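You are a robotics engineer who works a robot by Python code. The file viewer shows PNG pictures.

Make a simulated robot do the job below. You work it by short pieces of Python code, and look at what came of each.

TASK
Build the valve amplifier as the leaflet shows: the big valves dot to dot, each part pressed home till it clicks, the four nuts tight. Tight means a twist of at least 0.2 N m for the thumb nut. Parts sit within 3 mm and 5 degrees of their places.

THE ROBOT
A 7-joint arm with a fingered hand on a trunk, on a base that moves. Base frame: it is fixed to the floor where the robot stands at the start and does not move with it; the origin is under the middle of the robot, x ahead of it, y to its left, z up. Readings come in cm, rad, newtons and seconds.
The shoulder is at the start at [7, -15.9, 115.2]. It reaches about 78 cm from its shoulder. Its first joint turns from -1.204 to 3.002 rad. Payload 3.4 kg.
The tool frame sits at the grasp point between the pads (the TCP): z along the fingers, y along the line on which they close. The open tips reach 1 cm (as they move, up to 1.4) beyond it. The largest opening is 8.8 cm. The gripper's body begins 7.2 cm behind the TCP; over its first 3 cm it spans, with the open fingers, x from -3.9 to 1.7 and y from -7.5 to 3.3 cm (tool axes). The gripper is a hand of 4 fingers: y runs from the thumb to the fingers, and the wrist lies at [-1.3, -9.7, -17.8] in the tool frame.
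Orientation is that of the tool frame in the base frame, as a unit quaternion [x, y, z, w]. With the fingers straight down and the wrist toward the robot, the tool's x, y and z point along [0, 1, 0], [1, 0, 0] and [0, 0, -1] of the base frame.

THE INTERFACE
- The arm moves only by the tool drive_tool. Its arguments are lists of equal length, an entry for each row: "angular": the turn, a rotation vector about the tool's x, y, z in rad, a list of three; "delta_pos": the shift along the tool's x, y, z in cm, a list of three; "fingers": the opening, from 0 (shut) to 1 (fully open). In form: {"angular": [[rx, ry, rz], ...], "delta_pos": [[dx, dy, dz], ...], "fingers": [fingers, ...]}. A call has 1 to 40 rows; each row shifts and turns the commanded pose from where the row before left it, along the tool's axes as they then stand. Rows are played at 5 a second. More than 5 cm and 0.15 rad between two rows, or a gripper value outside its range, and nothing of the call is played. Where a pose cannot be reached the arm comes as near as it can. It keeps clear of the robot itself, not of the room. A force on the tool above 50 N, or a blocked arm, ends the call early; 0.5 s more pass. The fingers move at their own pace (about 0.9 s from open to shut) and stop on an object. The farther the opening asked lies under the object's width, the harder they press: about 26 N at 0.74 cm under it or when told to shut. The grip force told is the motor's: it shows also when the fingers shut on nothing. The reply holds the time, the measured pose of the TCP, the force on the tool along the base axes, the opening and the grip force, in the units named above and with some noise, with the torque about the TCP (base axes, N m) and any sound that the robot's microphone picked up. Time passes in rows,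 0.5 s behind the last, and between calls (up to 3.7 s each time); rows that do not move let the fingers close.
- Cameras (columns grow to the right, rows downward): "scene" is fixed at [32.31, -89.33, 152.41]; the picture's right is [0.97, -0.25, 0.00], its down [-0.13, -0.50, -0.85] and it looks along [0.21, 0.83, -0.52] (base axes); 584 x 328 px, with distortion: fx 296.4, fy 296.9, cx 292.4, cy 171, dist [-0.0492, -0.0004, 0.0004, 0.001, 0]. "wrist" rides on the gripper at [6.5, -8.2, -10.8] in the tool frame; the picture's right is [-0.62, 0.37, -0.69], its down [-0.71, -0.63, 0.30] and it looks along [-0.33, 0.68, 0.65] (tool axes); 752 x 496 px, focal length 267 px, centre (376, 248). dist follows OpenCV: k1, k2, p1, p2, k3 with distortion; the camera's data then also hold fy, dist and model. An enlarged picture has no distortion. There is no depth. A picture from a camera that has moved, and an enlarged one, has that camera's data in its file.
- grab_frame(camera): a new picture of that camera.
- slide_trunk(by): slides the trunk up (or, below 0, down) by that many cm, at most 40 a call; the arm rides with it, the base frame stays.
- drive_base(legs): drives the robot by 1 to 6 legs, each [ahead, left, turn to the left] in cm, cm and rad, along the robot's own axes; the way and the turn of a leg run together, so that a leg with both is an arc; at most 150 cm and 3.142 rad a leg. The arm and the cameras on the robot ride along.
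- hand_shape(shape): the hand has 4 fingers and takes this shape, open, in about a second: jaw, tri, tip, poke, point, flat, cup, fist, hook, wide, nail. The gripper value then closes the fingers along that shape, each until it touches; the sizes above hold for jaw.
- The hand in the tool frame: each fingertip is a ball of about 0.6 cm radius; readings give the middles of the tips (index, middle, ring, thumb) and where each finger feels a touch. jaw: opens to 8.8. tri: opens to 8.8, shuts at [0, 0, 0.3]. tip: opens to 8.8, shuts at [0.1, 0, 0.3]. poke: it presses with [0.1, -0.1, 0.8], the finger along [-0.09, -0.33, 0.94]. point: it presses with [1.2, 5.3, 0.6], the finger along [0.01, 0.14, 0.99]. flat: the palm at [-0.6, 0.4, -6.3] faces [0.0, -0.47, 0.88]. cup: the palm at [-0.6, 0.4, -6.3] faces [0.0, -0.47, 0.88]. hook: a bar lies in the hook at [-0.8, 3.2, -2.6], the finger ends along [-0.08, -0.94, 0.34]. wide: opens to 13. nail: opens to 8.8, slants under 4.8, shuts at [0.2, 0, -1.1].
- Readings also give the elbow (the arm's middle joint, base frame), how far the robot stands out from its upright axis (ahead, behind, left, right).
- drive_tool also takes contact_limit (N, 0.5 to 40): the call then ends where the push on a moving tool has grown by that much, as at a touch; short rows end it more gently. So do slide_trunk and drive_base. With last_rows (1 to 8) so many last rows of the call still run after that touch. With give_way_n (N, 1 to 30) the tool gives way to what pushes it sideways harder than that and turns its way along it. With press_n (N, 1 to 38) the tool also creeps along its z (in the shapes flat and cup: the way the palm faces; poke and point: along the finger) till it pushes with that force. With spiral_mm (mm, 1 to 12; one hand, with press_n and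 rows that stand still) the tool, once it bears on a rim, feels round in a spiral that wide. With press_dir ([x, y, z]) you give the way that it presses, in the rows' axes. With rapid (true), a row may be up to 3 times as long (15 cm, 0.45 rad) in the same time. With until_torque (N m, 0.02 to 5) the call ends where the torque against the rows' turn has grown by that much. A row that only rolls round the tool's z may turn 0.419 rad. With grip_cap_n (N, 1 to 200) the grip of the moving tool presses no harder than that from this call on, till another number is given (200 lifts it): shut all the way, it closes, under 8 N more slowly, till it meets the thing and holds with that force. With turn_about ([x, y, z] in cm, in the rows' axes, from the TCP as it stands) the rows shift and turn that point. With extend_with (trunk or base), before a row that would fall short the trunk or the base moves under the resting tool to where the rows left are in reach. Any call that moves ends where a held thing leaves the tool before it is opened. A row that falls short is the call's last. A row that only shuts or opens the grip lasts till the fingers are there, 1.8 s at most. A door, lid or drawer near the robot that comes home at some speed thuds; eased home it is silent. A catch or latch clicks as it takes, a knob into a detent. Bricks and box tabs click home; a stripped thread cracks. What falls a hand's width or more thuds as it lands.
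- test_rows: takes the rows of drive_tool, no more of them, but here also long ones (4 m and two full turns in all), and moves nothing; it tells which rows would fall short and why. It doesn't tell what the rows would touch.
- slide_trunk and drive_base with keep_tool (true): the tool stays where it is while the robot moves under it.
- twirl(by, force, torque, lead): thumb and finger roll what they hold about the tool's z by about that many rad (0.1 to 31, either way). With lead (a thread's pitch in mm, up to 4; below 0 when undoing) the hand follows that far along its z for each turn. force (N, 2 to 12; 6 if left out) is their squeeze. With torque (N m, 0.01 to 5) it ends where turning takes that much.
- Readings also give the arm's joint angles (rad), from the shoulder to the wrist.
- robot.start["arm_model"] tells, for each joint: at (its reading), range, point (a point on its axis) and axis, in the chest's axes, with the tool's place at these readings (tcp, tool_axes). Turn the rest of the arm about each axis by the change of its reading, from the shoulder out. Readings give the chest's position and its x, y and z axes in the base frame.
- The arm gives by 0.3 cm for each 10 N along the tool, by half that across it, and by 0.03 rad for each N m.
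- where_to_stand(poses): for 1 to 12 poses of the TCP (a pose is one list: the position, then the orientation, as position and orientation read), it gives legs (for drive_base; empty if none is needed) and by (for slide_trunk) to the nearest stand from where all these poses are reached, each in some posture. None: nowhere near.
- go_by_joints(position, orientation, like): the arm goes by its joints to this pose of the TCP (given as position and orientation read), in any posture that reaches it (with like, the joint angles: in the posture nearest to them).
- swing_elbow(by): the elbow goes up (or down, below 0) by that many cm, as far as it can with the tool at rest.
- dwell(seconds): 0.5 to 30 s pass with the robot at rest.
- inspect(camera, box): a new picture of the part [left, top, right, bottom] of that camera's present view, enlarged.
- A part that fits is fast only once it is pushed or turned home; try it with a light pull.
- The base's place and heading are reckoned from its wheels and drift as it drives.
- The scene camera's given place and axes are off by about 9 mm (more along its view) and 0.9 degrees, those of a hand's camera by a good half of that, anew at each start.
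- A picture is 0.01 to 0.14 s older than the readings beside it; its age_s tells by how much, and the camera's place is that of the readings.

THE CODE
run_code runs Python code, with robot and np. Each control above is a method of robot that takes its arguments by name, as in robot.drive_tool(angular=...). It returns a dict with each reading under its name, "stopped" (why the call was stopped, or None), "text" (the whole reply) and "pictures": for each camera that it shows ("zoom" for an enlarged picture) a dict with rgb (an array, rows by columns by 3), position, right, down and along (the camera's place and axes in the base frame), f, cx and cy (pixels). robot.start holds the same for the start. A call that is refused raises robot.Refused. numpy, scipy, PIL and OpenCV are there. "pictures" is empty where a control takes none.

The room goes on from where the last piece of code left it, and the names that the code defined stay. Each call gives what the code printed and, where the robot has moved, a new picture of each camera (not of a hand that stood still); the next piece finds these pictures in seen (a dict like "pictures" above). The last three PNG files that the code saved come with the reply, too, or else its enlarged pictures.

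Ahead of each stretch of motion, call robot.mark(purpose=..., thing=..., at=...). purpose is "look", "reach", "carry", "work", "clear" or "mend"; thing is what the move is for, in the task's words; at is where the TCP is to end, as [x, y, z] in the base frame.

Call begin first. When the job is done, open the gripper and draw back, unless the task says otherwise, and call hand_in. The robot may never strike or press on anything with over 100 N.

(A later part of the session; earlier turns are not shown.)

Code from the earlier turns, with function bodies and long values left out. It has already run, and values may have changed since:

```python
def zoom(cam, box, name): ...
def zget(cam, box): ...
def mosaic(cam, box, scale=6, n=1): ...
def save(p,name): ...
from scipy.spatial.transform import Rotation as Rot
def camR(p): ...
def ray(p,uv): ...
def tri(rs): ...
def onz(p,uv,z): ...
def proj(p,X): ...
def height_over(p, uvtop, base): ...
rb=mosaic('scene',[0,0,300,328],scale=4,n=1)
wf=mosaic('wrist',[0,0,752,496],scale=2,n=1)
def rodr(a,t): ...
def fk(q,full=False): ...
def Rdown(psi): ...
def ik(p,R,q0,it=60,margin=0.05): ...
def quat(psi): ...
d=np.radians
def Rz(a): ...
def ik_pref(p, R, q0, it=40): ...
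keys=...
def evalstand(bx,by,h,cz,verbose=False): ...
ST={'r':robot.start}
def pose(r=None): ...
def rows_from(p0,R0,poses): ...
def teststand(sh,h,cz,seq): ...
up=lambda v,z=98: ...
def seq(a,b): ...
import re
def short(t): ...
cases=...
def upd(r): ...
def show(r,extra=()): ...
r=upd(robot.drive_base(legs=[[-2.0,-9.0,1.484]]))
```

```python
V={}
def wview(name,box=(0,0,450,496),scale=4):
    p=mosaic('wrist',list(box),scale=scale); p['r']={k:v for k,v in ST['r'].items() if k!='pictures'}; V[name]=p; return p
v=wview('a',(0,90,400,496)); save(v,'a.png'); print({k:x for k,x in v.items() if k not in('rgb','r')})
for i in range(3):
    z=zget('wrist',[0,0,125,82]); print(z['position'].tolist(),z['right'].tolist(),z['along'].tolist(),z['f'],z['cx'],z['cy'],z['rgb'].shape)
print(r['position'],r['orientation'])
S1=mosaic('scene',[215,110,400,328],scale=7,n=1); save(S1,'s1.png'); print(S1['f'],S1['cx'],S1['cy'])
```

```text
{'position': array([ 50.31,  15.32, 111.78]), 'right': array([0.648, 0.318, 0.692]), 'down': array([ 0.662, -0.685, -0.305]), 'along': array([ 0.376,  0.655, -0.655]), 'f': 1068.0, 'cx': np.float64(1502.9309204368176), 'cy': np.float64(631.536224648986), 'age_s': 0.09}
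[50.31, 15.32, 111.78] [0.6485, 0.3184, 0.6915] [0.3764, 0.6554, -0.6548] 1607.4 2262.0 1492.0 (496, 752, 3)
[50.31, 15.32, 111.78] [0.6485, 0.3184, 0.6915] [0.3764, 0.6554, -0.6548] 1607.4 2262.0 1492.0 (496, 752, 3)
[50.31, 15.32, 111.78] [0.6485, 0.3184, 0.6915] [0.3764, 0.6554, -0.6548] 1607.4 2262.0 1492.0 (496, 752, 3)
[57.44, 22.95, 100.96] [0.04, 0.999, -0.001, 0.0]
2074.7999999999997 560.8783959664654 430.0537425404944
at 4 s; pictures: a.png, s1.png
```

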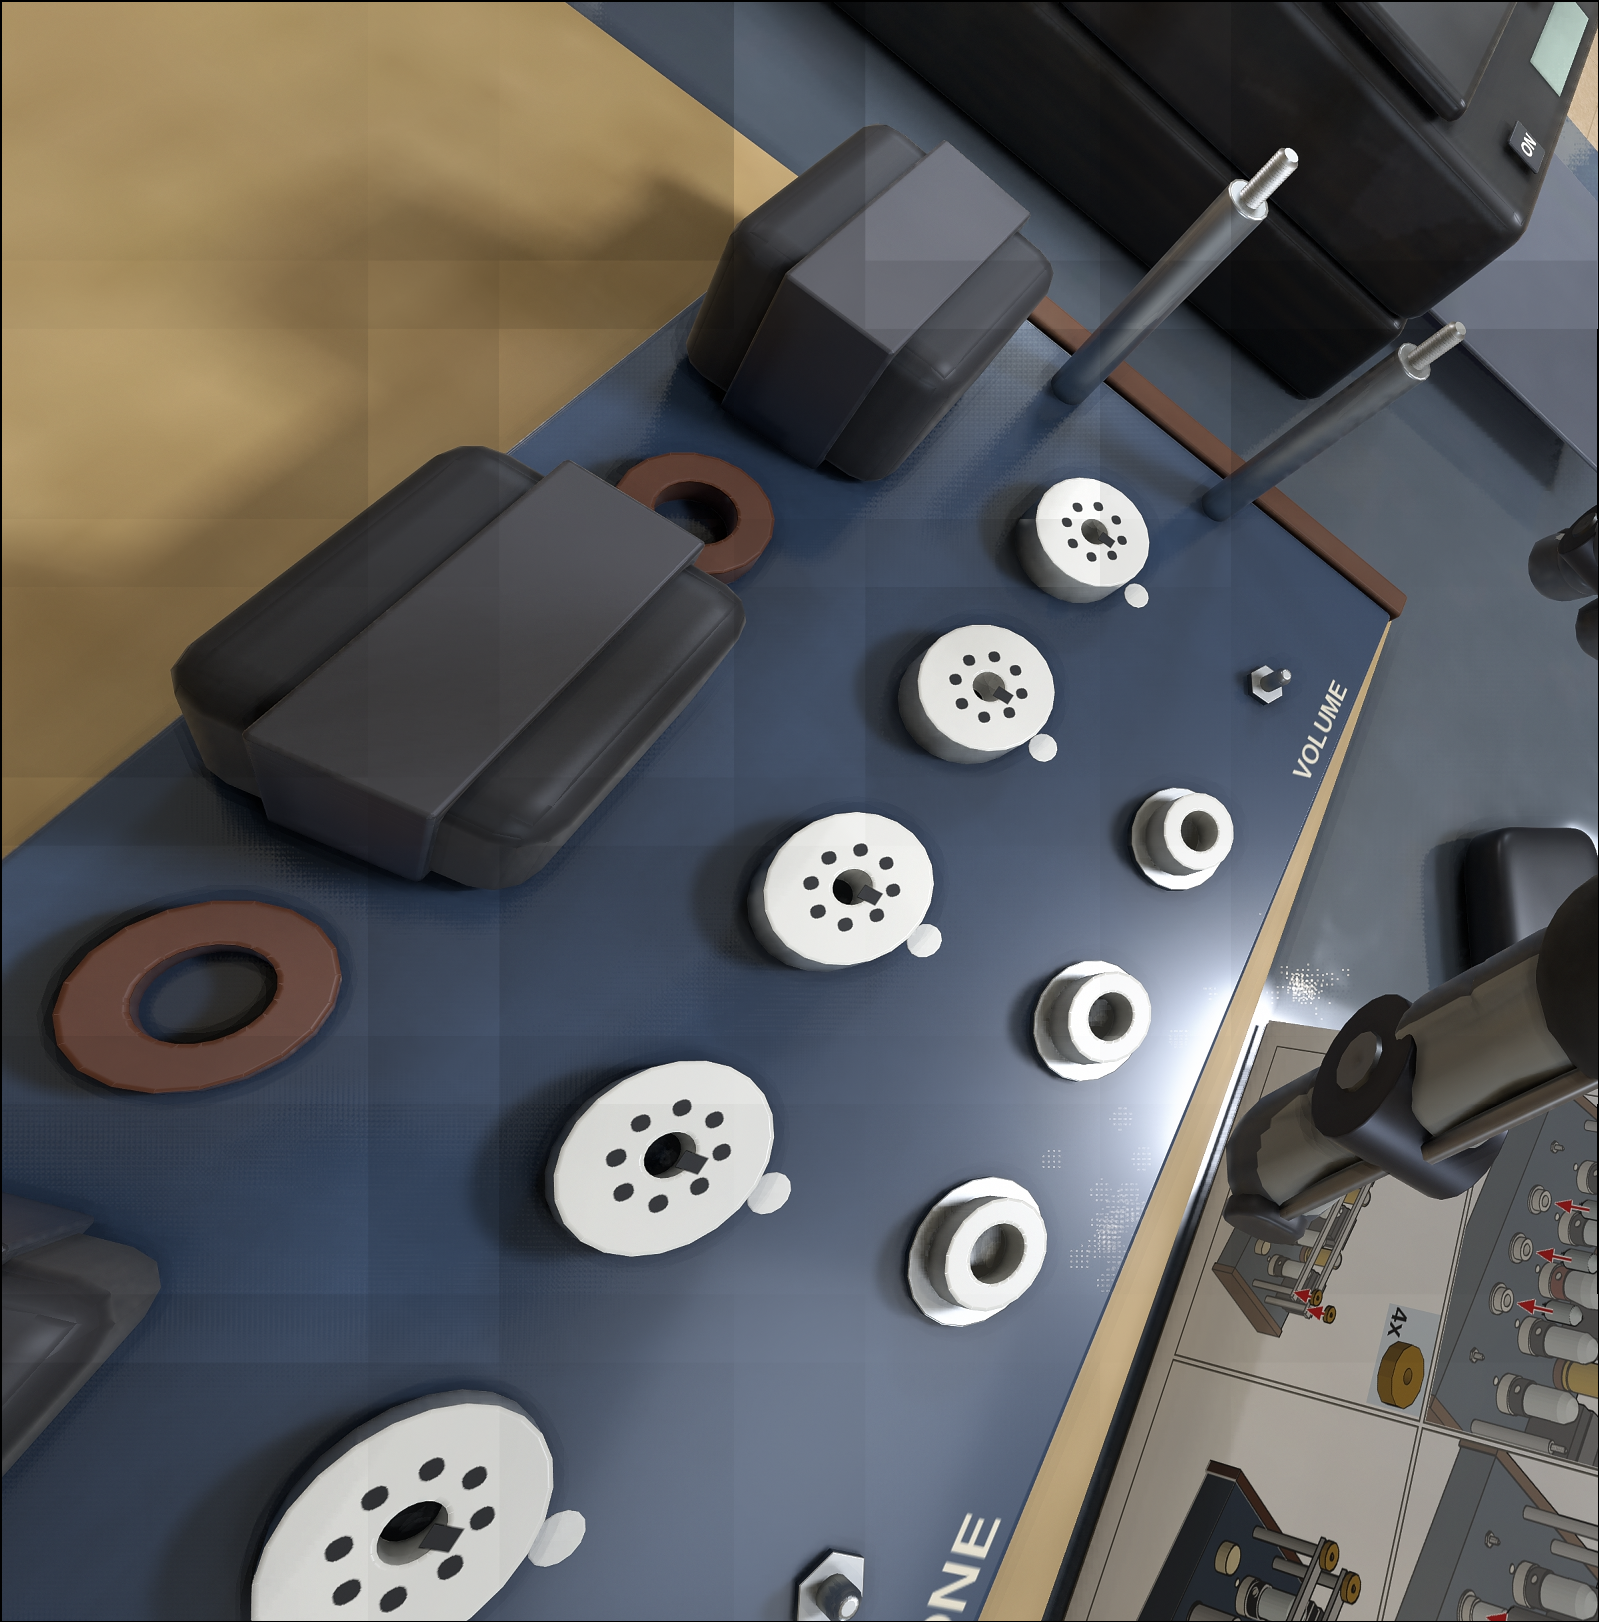

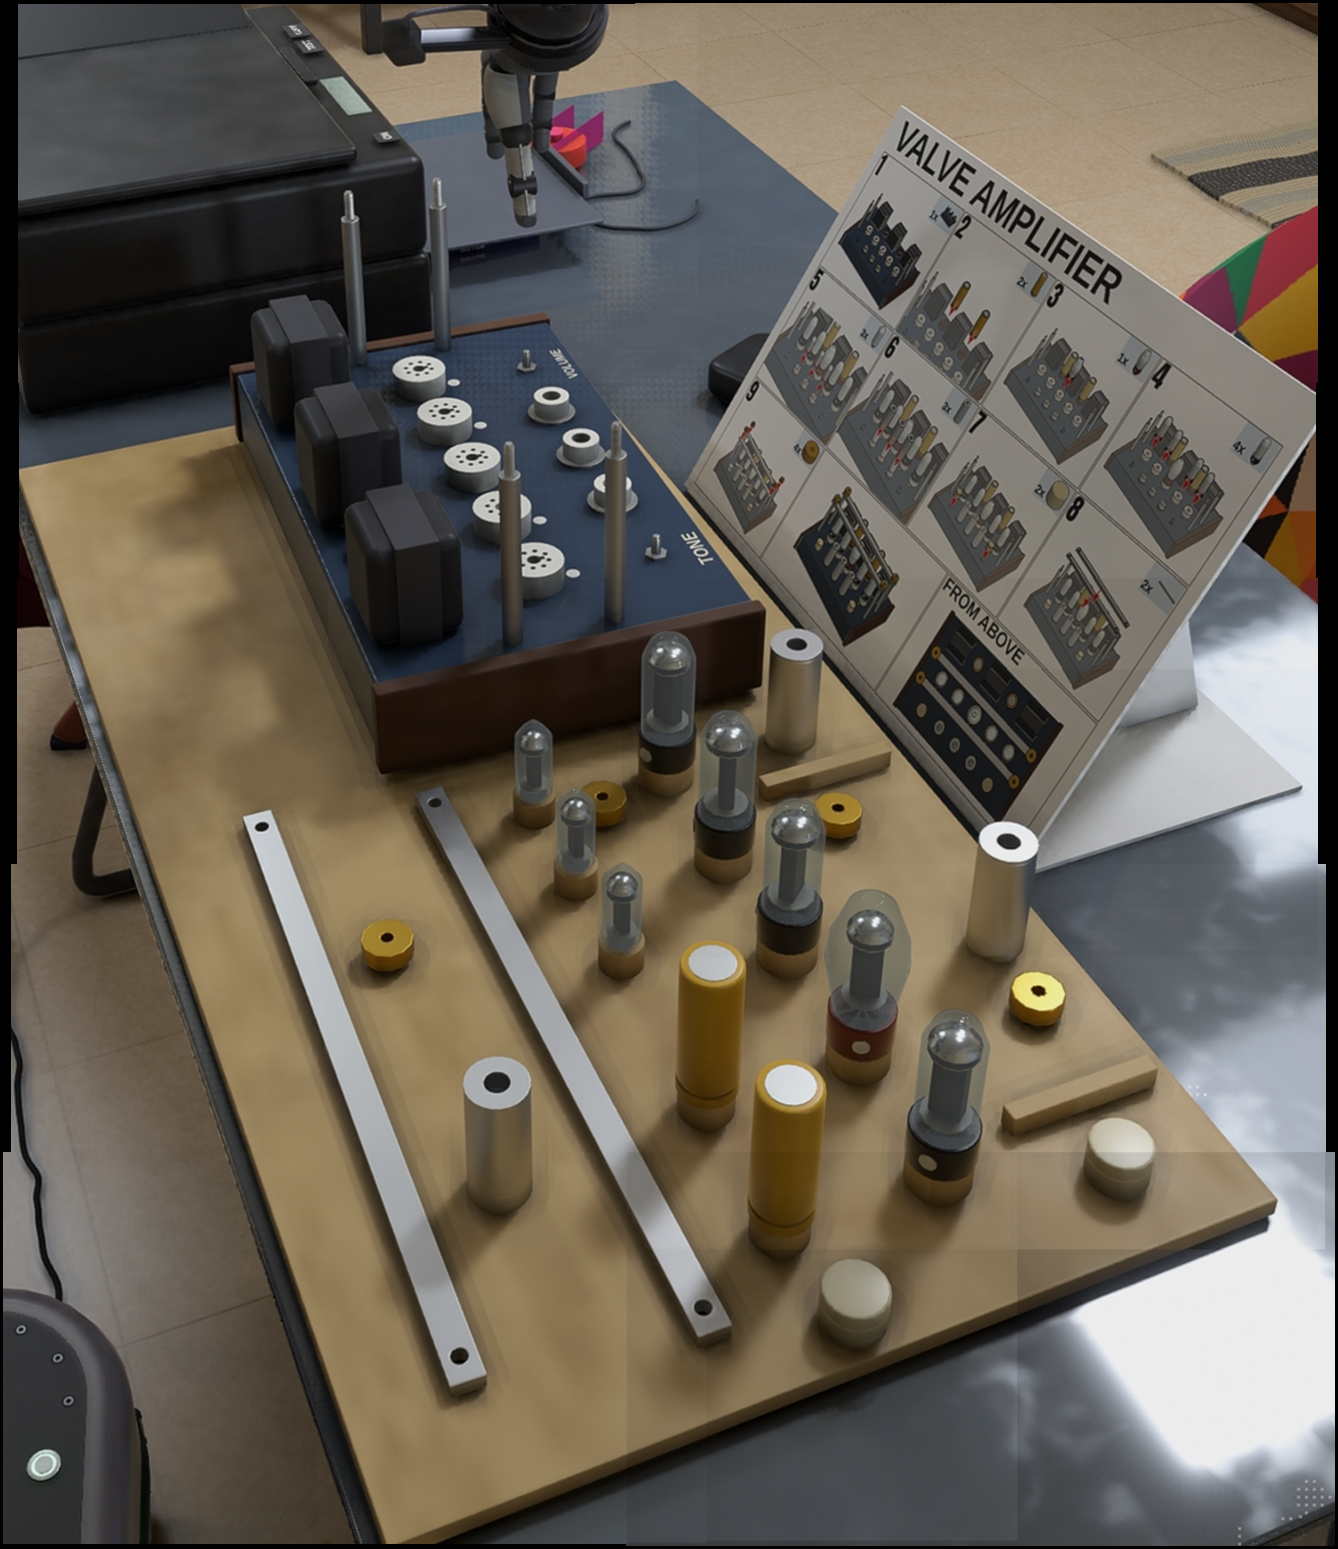

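```python
def slerp(R0,R1,s): return R0@Rot.from_rotvec(Rot.from_matrix(R0.T@R1).as_rotvec()*s).as_matrix()
GR={'f':1.0}
def psi_of(R): return np.degrees(np.arctan2(R[1,1],R[0,1]))
def plan(wps,vmax=3.5,wmax=0.13,fingers=None,start=None,ease=True,smooth=0):
    """wps: list of (p,R). Returns list of poses sampled along the polyline (corners rounded if smooth)."""
    p0,R0=start or pose()
    P=[np.array(p0,float)]+[np.array(w[0],float) for w in wps]; Rs=[R0]+[w[1] for w in wps]
    L=[max(np.linalg.norm(P[i+1]-P[i])/vmax,np.linalg.norm(Rot.from_matrix(Rs[i].T@Rs[i+1]).as_rotvec())/wmax,1e-6) for i in range(len(wps))]
    cum=np.r_[0,np.cumsum(L)];T=cum[-1]
    if ease and T>2:
        n=int(np.ceil(T+1.0)); w=np.ones(n); w[0]=w[-1]=0.5
    else:
        n=int(np.ceil(T-1e-6)) or 1; w=np.ones(n)
    ts=np.cumsum(w)/w.sum()*T
    def at(t):
        t=min(max(t,0),T); i=min(np.searchsorted(cum,t,side='right')-1,len(L)-1); s=(t-cum[i])/L[i]
        return P[i]+(P[i+1]-P[i])*s,slerp(Rs[i],Rs[i+1],s)
    out=[]
    for t in ts:
        p,R=at(t)
        h=min(smooth,t,T-t)
        if h>0: p=np.mean([at(t+u)[0] for u in np.linspace(-h,h,7)],0)
        out.append((p,R))
    return out
def go(wps,vmax=3.5,wmax=0.13,f=None,test=True,smooth=0,hold=0,quiet=False,**kw):
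    poses=plan(wps,vmax,wmax,smooth=smooth)
    poses+= [poses[-1]]*hold
    A,D=rows_from(*pose(),poses)
    f=GR['f'] if f is None else f
    F=[float(f)]*len(A)
    assert len(A)<=40,len(A)
    if test:
        t=robot.test_rows(angular=A,delta_pos=D,fingers=F)['text']
        if not t.startswith('every'): print('TEST:',t.split('\n')[0]); raise RuntimeError('short')
    r=upd(robot.drive_tool(angular=A,delta_pos=D,fingers=F,**kw)); GR['f']=f
    if not quiet:
        show(r); print('    err',pose()[0]-poses[-1][0],np.degrees(Rot.from_matrix(pose()[1]@poses[-1][1].T).as_rotvec()))
    return r
def W(x,y,z,psi): return (np.array([x,y,z],float),Rdown(d(psi)))
robot.mark(purpose='reach',thing='first capacitor',at=[56.5,-24,82])
r=upd(robot.hand_shape(shape='tri')); show(r,['fingertips'])
go([W(57,11,100,62)]); v=wview('b',(0,0,450,496)); save(v,'b.png')
go([W(57,-1,99,38)]); v=wview('c',(0,0,450,496)); save(v,'c.png')
go([W(57,-13,97,16)]); v=wview('d',(0,0,450,496)); save(v,'d.png')
show(ST['r'],['joint angles','elbow','chest position'])
```

```text
t 5.0 p [ 57.48  22.93 100.94] psi 85.41 tilt [-0.005 -0.115] F [0.5, -0.1, 0.7] T [0.01, 0.0, 0.02] w 8.63 g 0.1 stop None
    fingertips [[0.69, 4.87, 0.18], [-0.77, 5.0, 0.28], [-2.13, -0.62, -4.22], [-0.01, -5.03, 0.05]]
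t 7.3 p [ 56.77  11.05 100.27] psi 61.87 tilt [-0.167  0.278] F [0.0, 0.0, 0.1] T [-0.01, 0.01, 0.02] w 8.63 g 0.2 stop None
    joints allow a turn about the tool's z of [3.84, -2.443]
    err [-0.23  0.05  0.27] [ 0.278  0.167 -0.128]
t 8.7 p [57.13 -0.97 98.88] psi 38.30 tilt [-0.103  0.05 ] F [-0.6, 0.5, 0.6] T [0.0, 0.0, 0.0] w 8.63 g 0.0 stop None
    joints allow a turn about the tool's z of [3.142, -2.094]
    err [ 0.13  0.03 -0.12] [0.05  0.103 0.305]
t 10.1 p [ 57.01 -13.09  96.81] psi 15.85 tilt [0.069 0.091] F [-0.2, 0.0, 0.0] T [0.01, 0.03, 0.03] w 8.63 g 0.0 stop None
    joints allow a turn about the tool's z of [2.618, -1.745]
    err [ 0.01 -0.09 -0.19] [ 0.091 -0.069 -0.152]
t 10.1 p [ 57.01 -13.09  96.81] psi 15.85 tilt [0.069 0.091] F [-0.2, 0.0, 0.0] T [0.01, 0.03, 0.03] w 8.63 g 0.0 stop None
    joints allow a turn about the tool's z of [2.618, -1.745]
    joint angles [2.667, 0.693, -1.988, 2.194, 1.829, -1.051, -2.124]
    elbow [41.17, 4.86, 133.09]
    chest position [4.34, -7.4, 115.09]
at 10 s; pictures: scene, wrist, b.png, c.png, d.png
```

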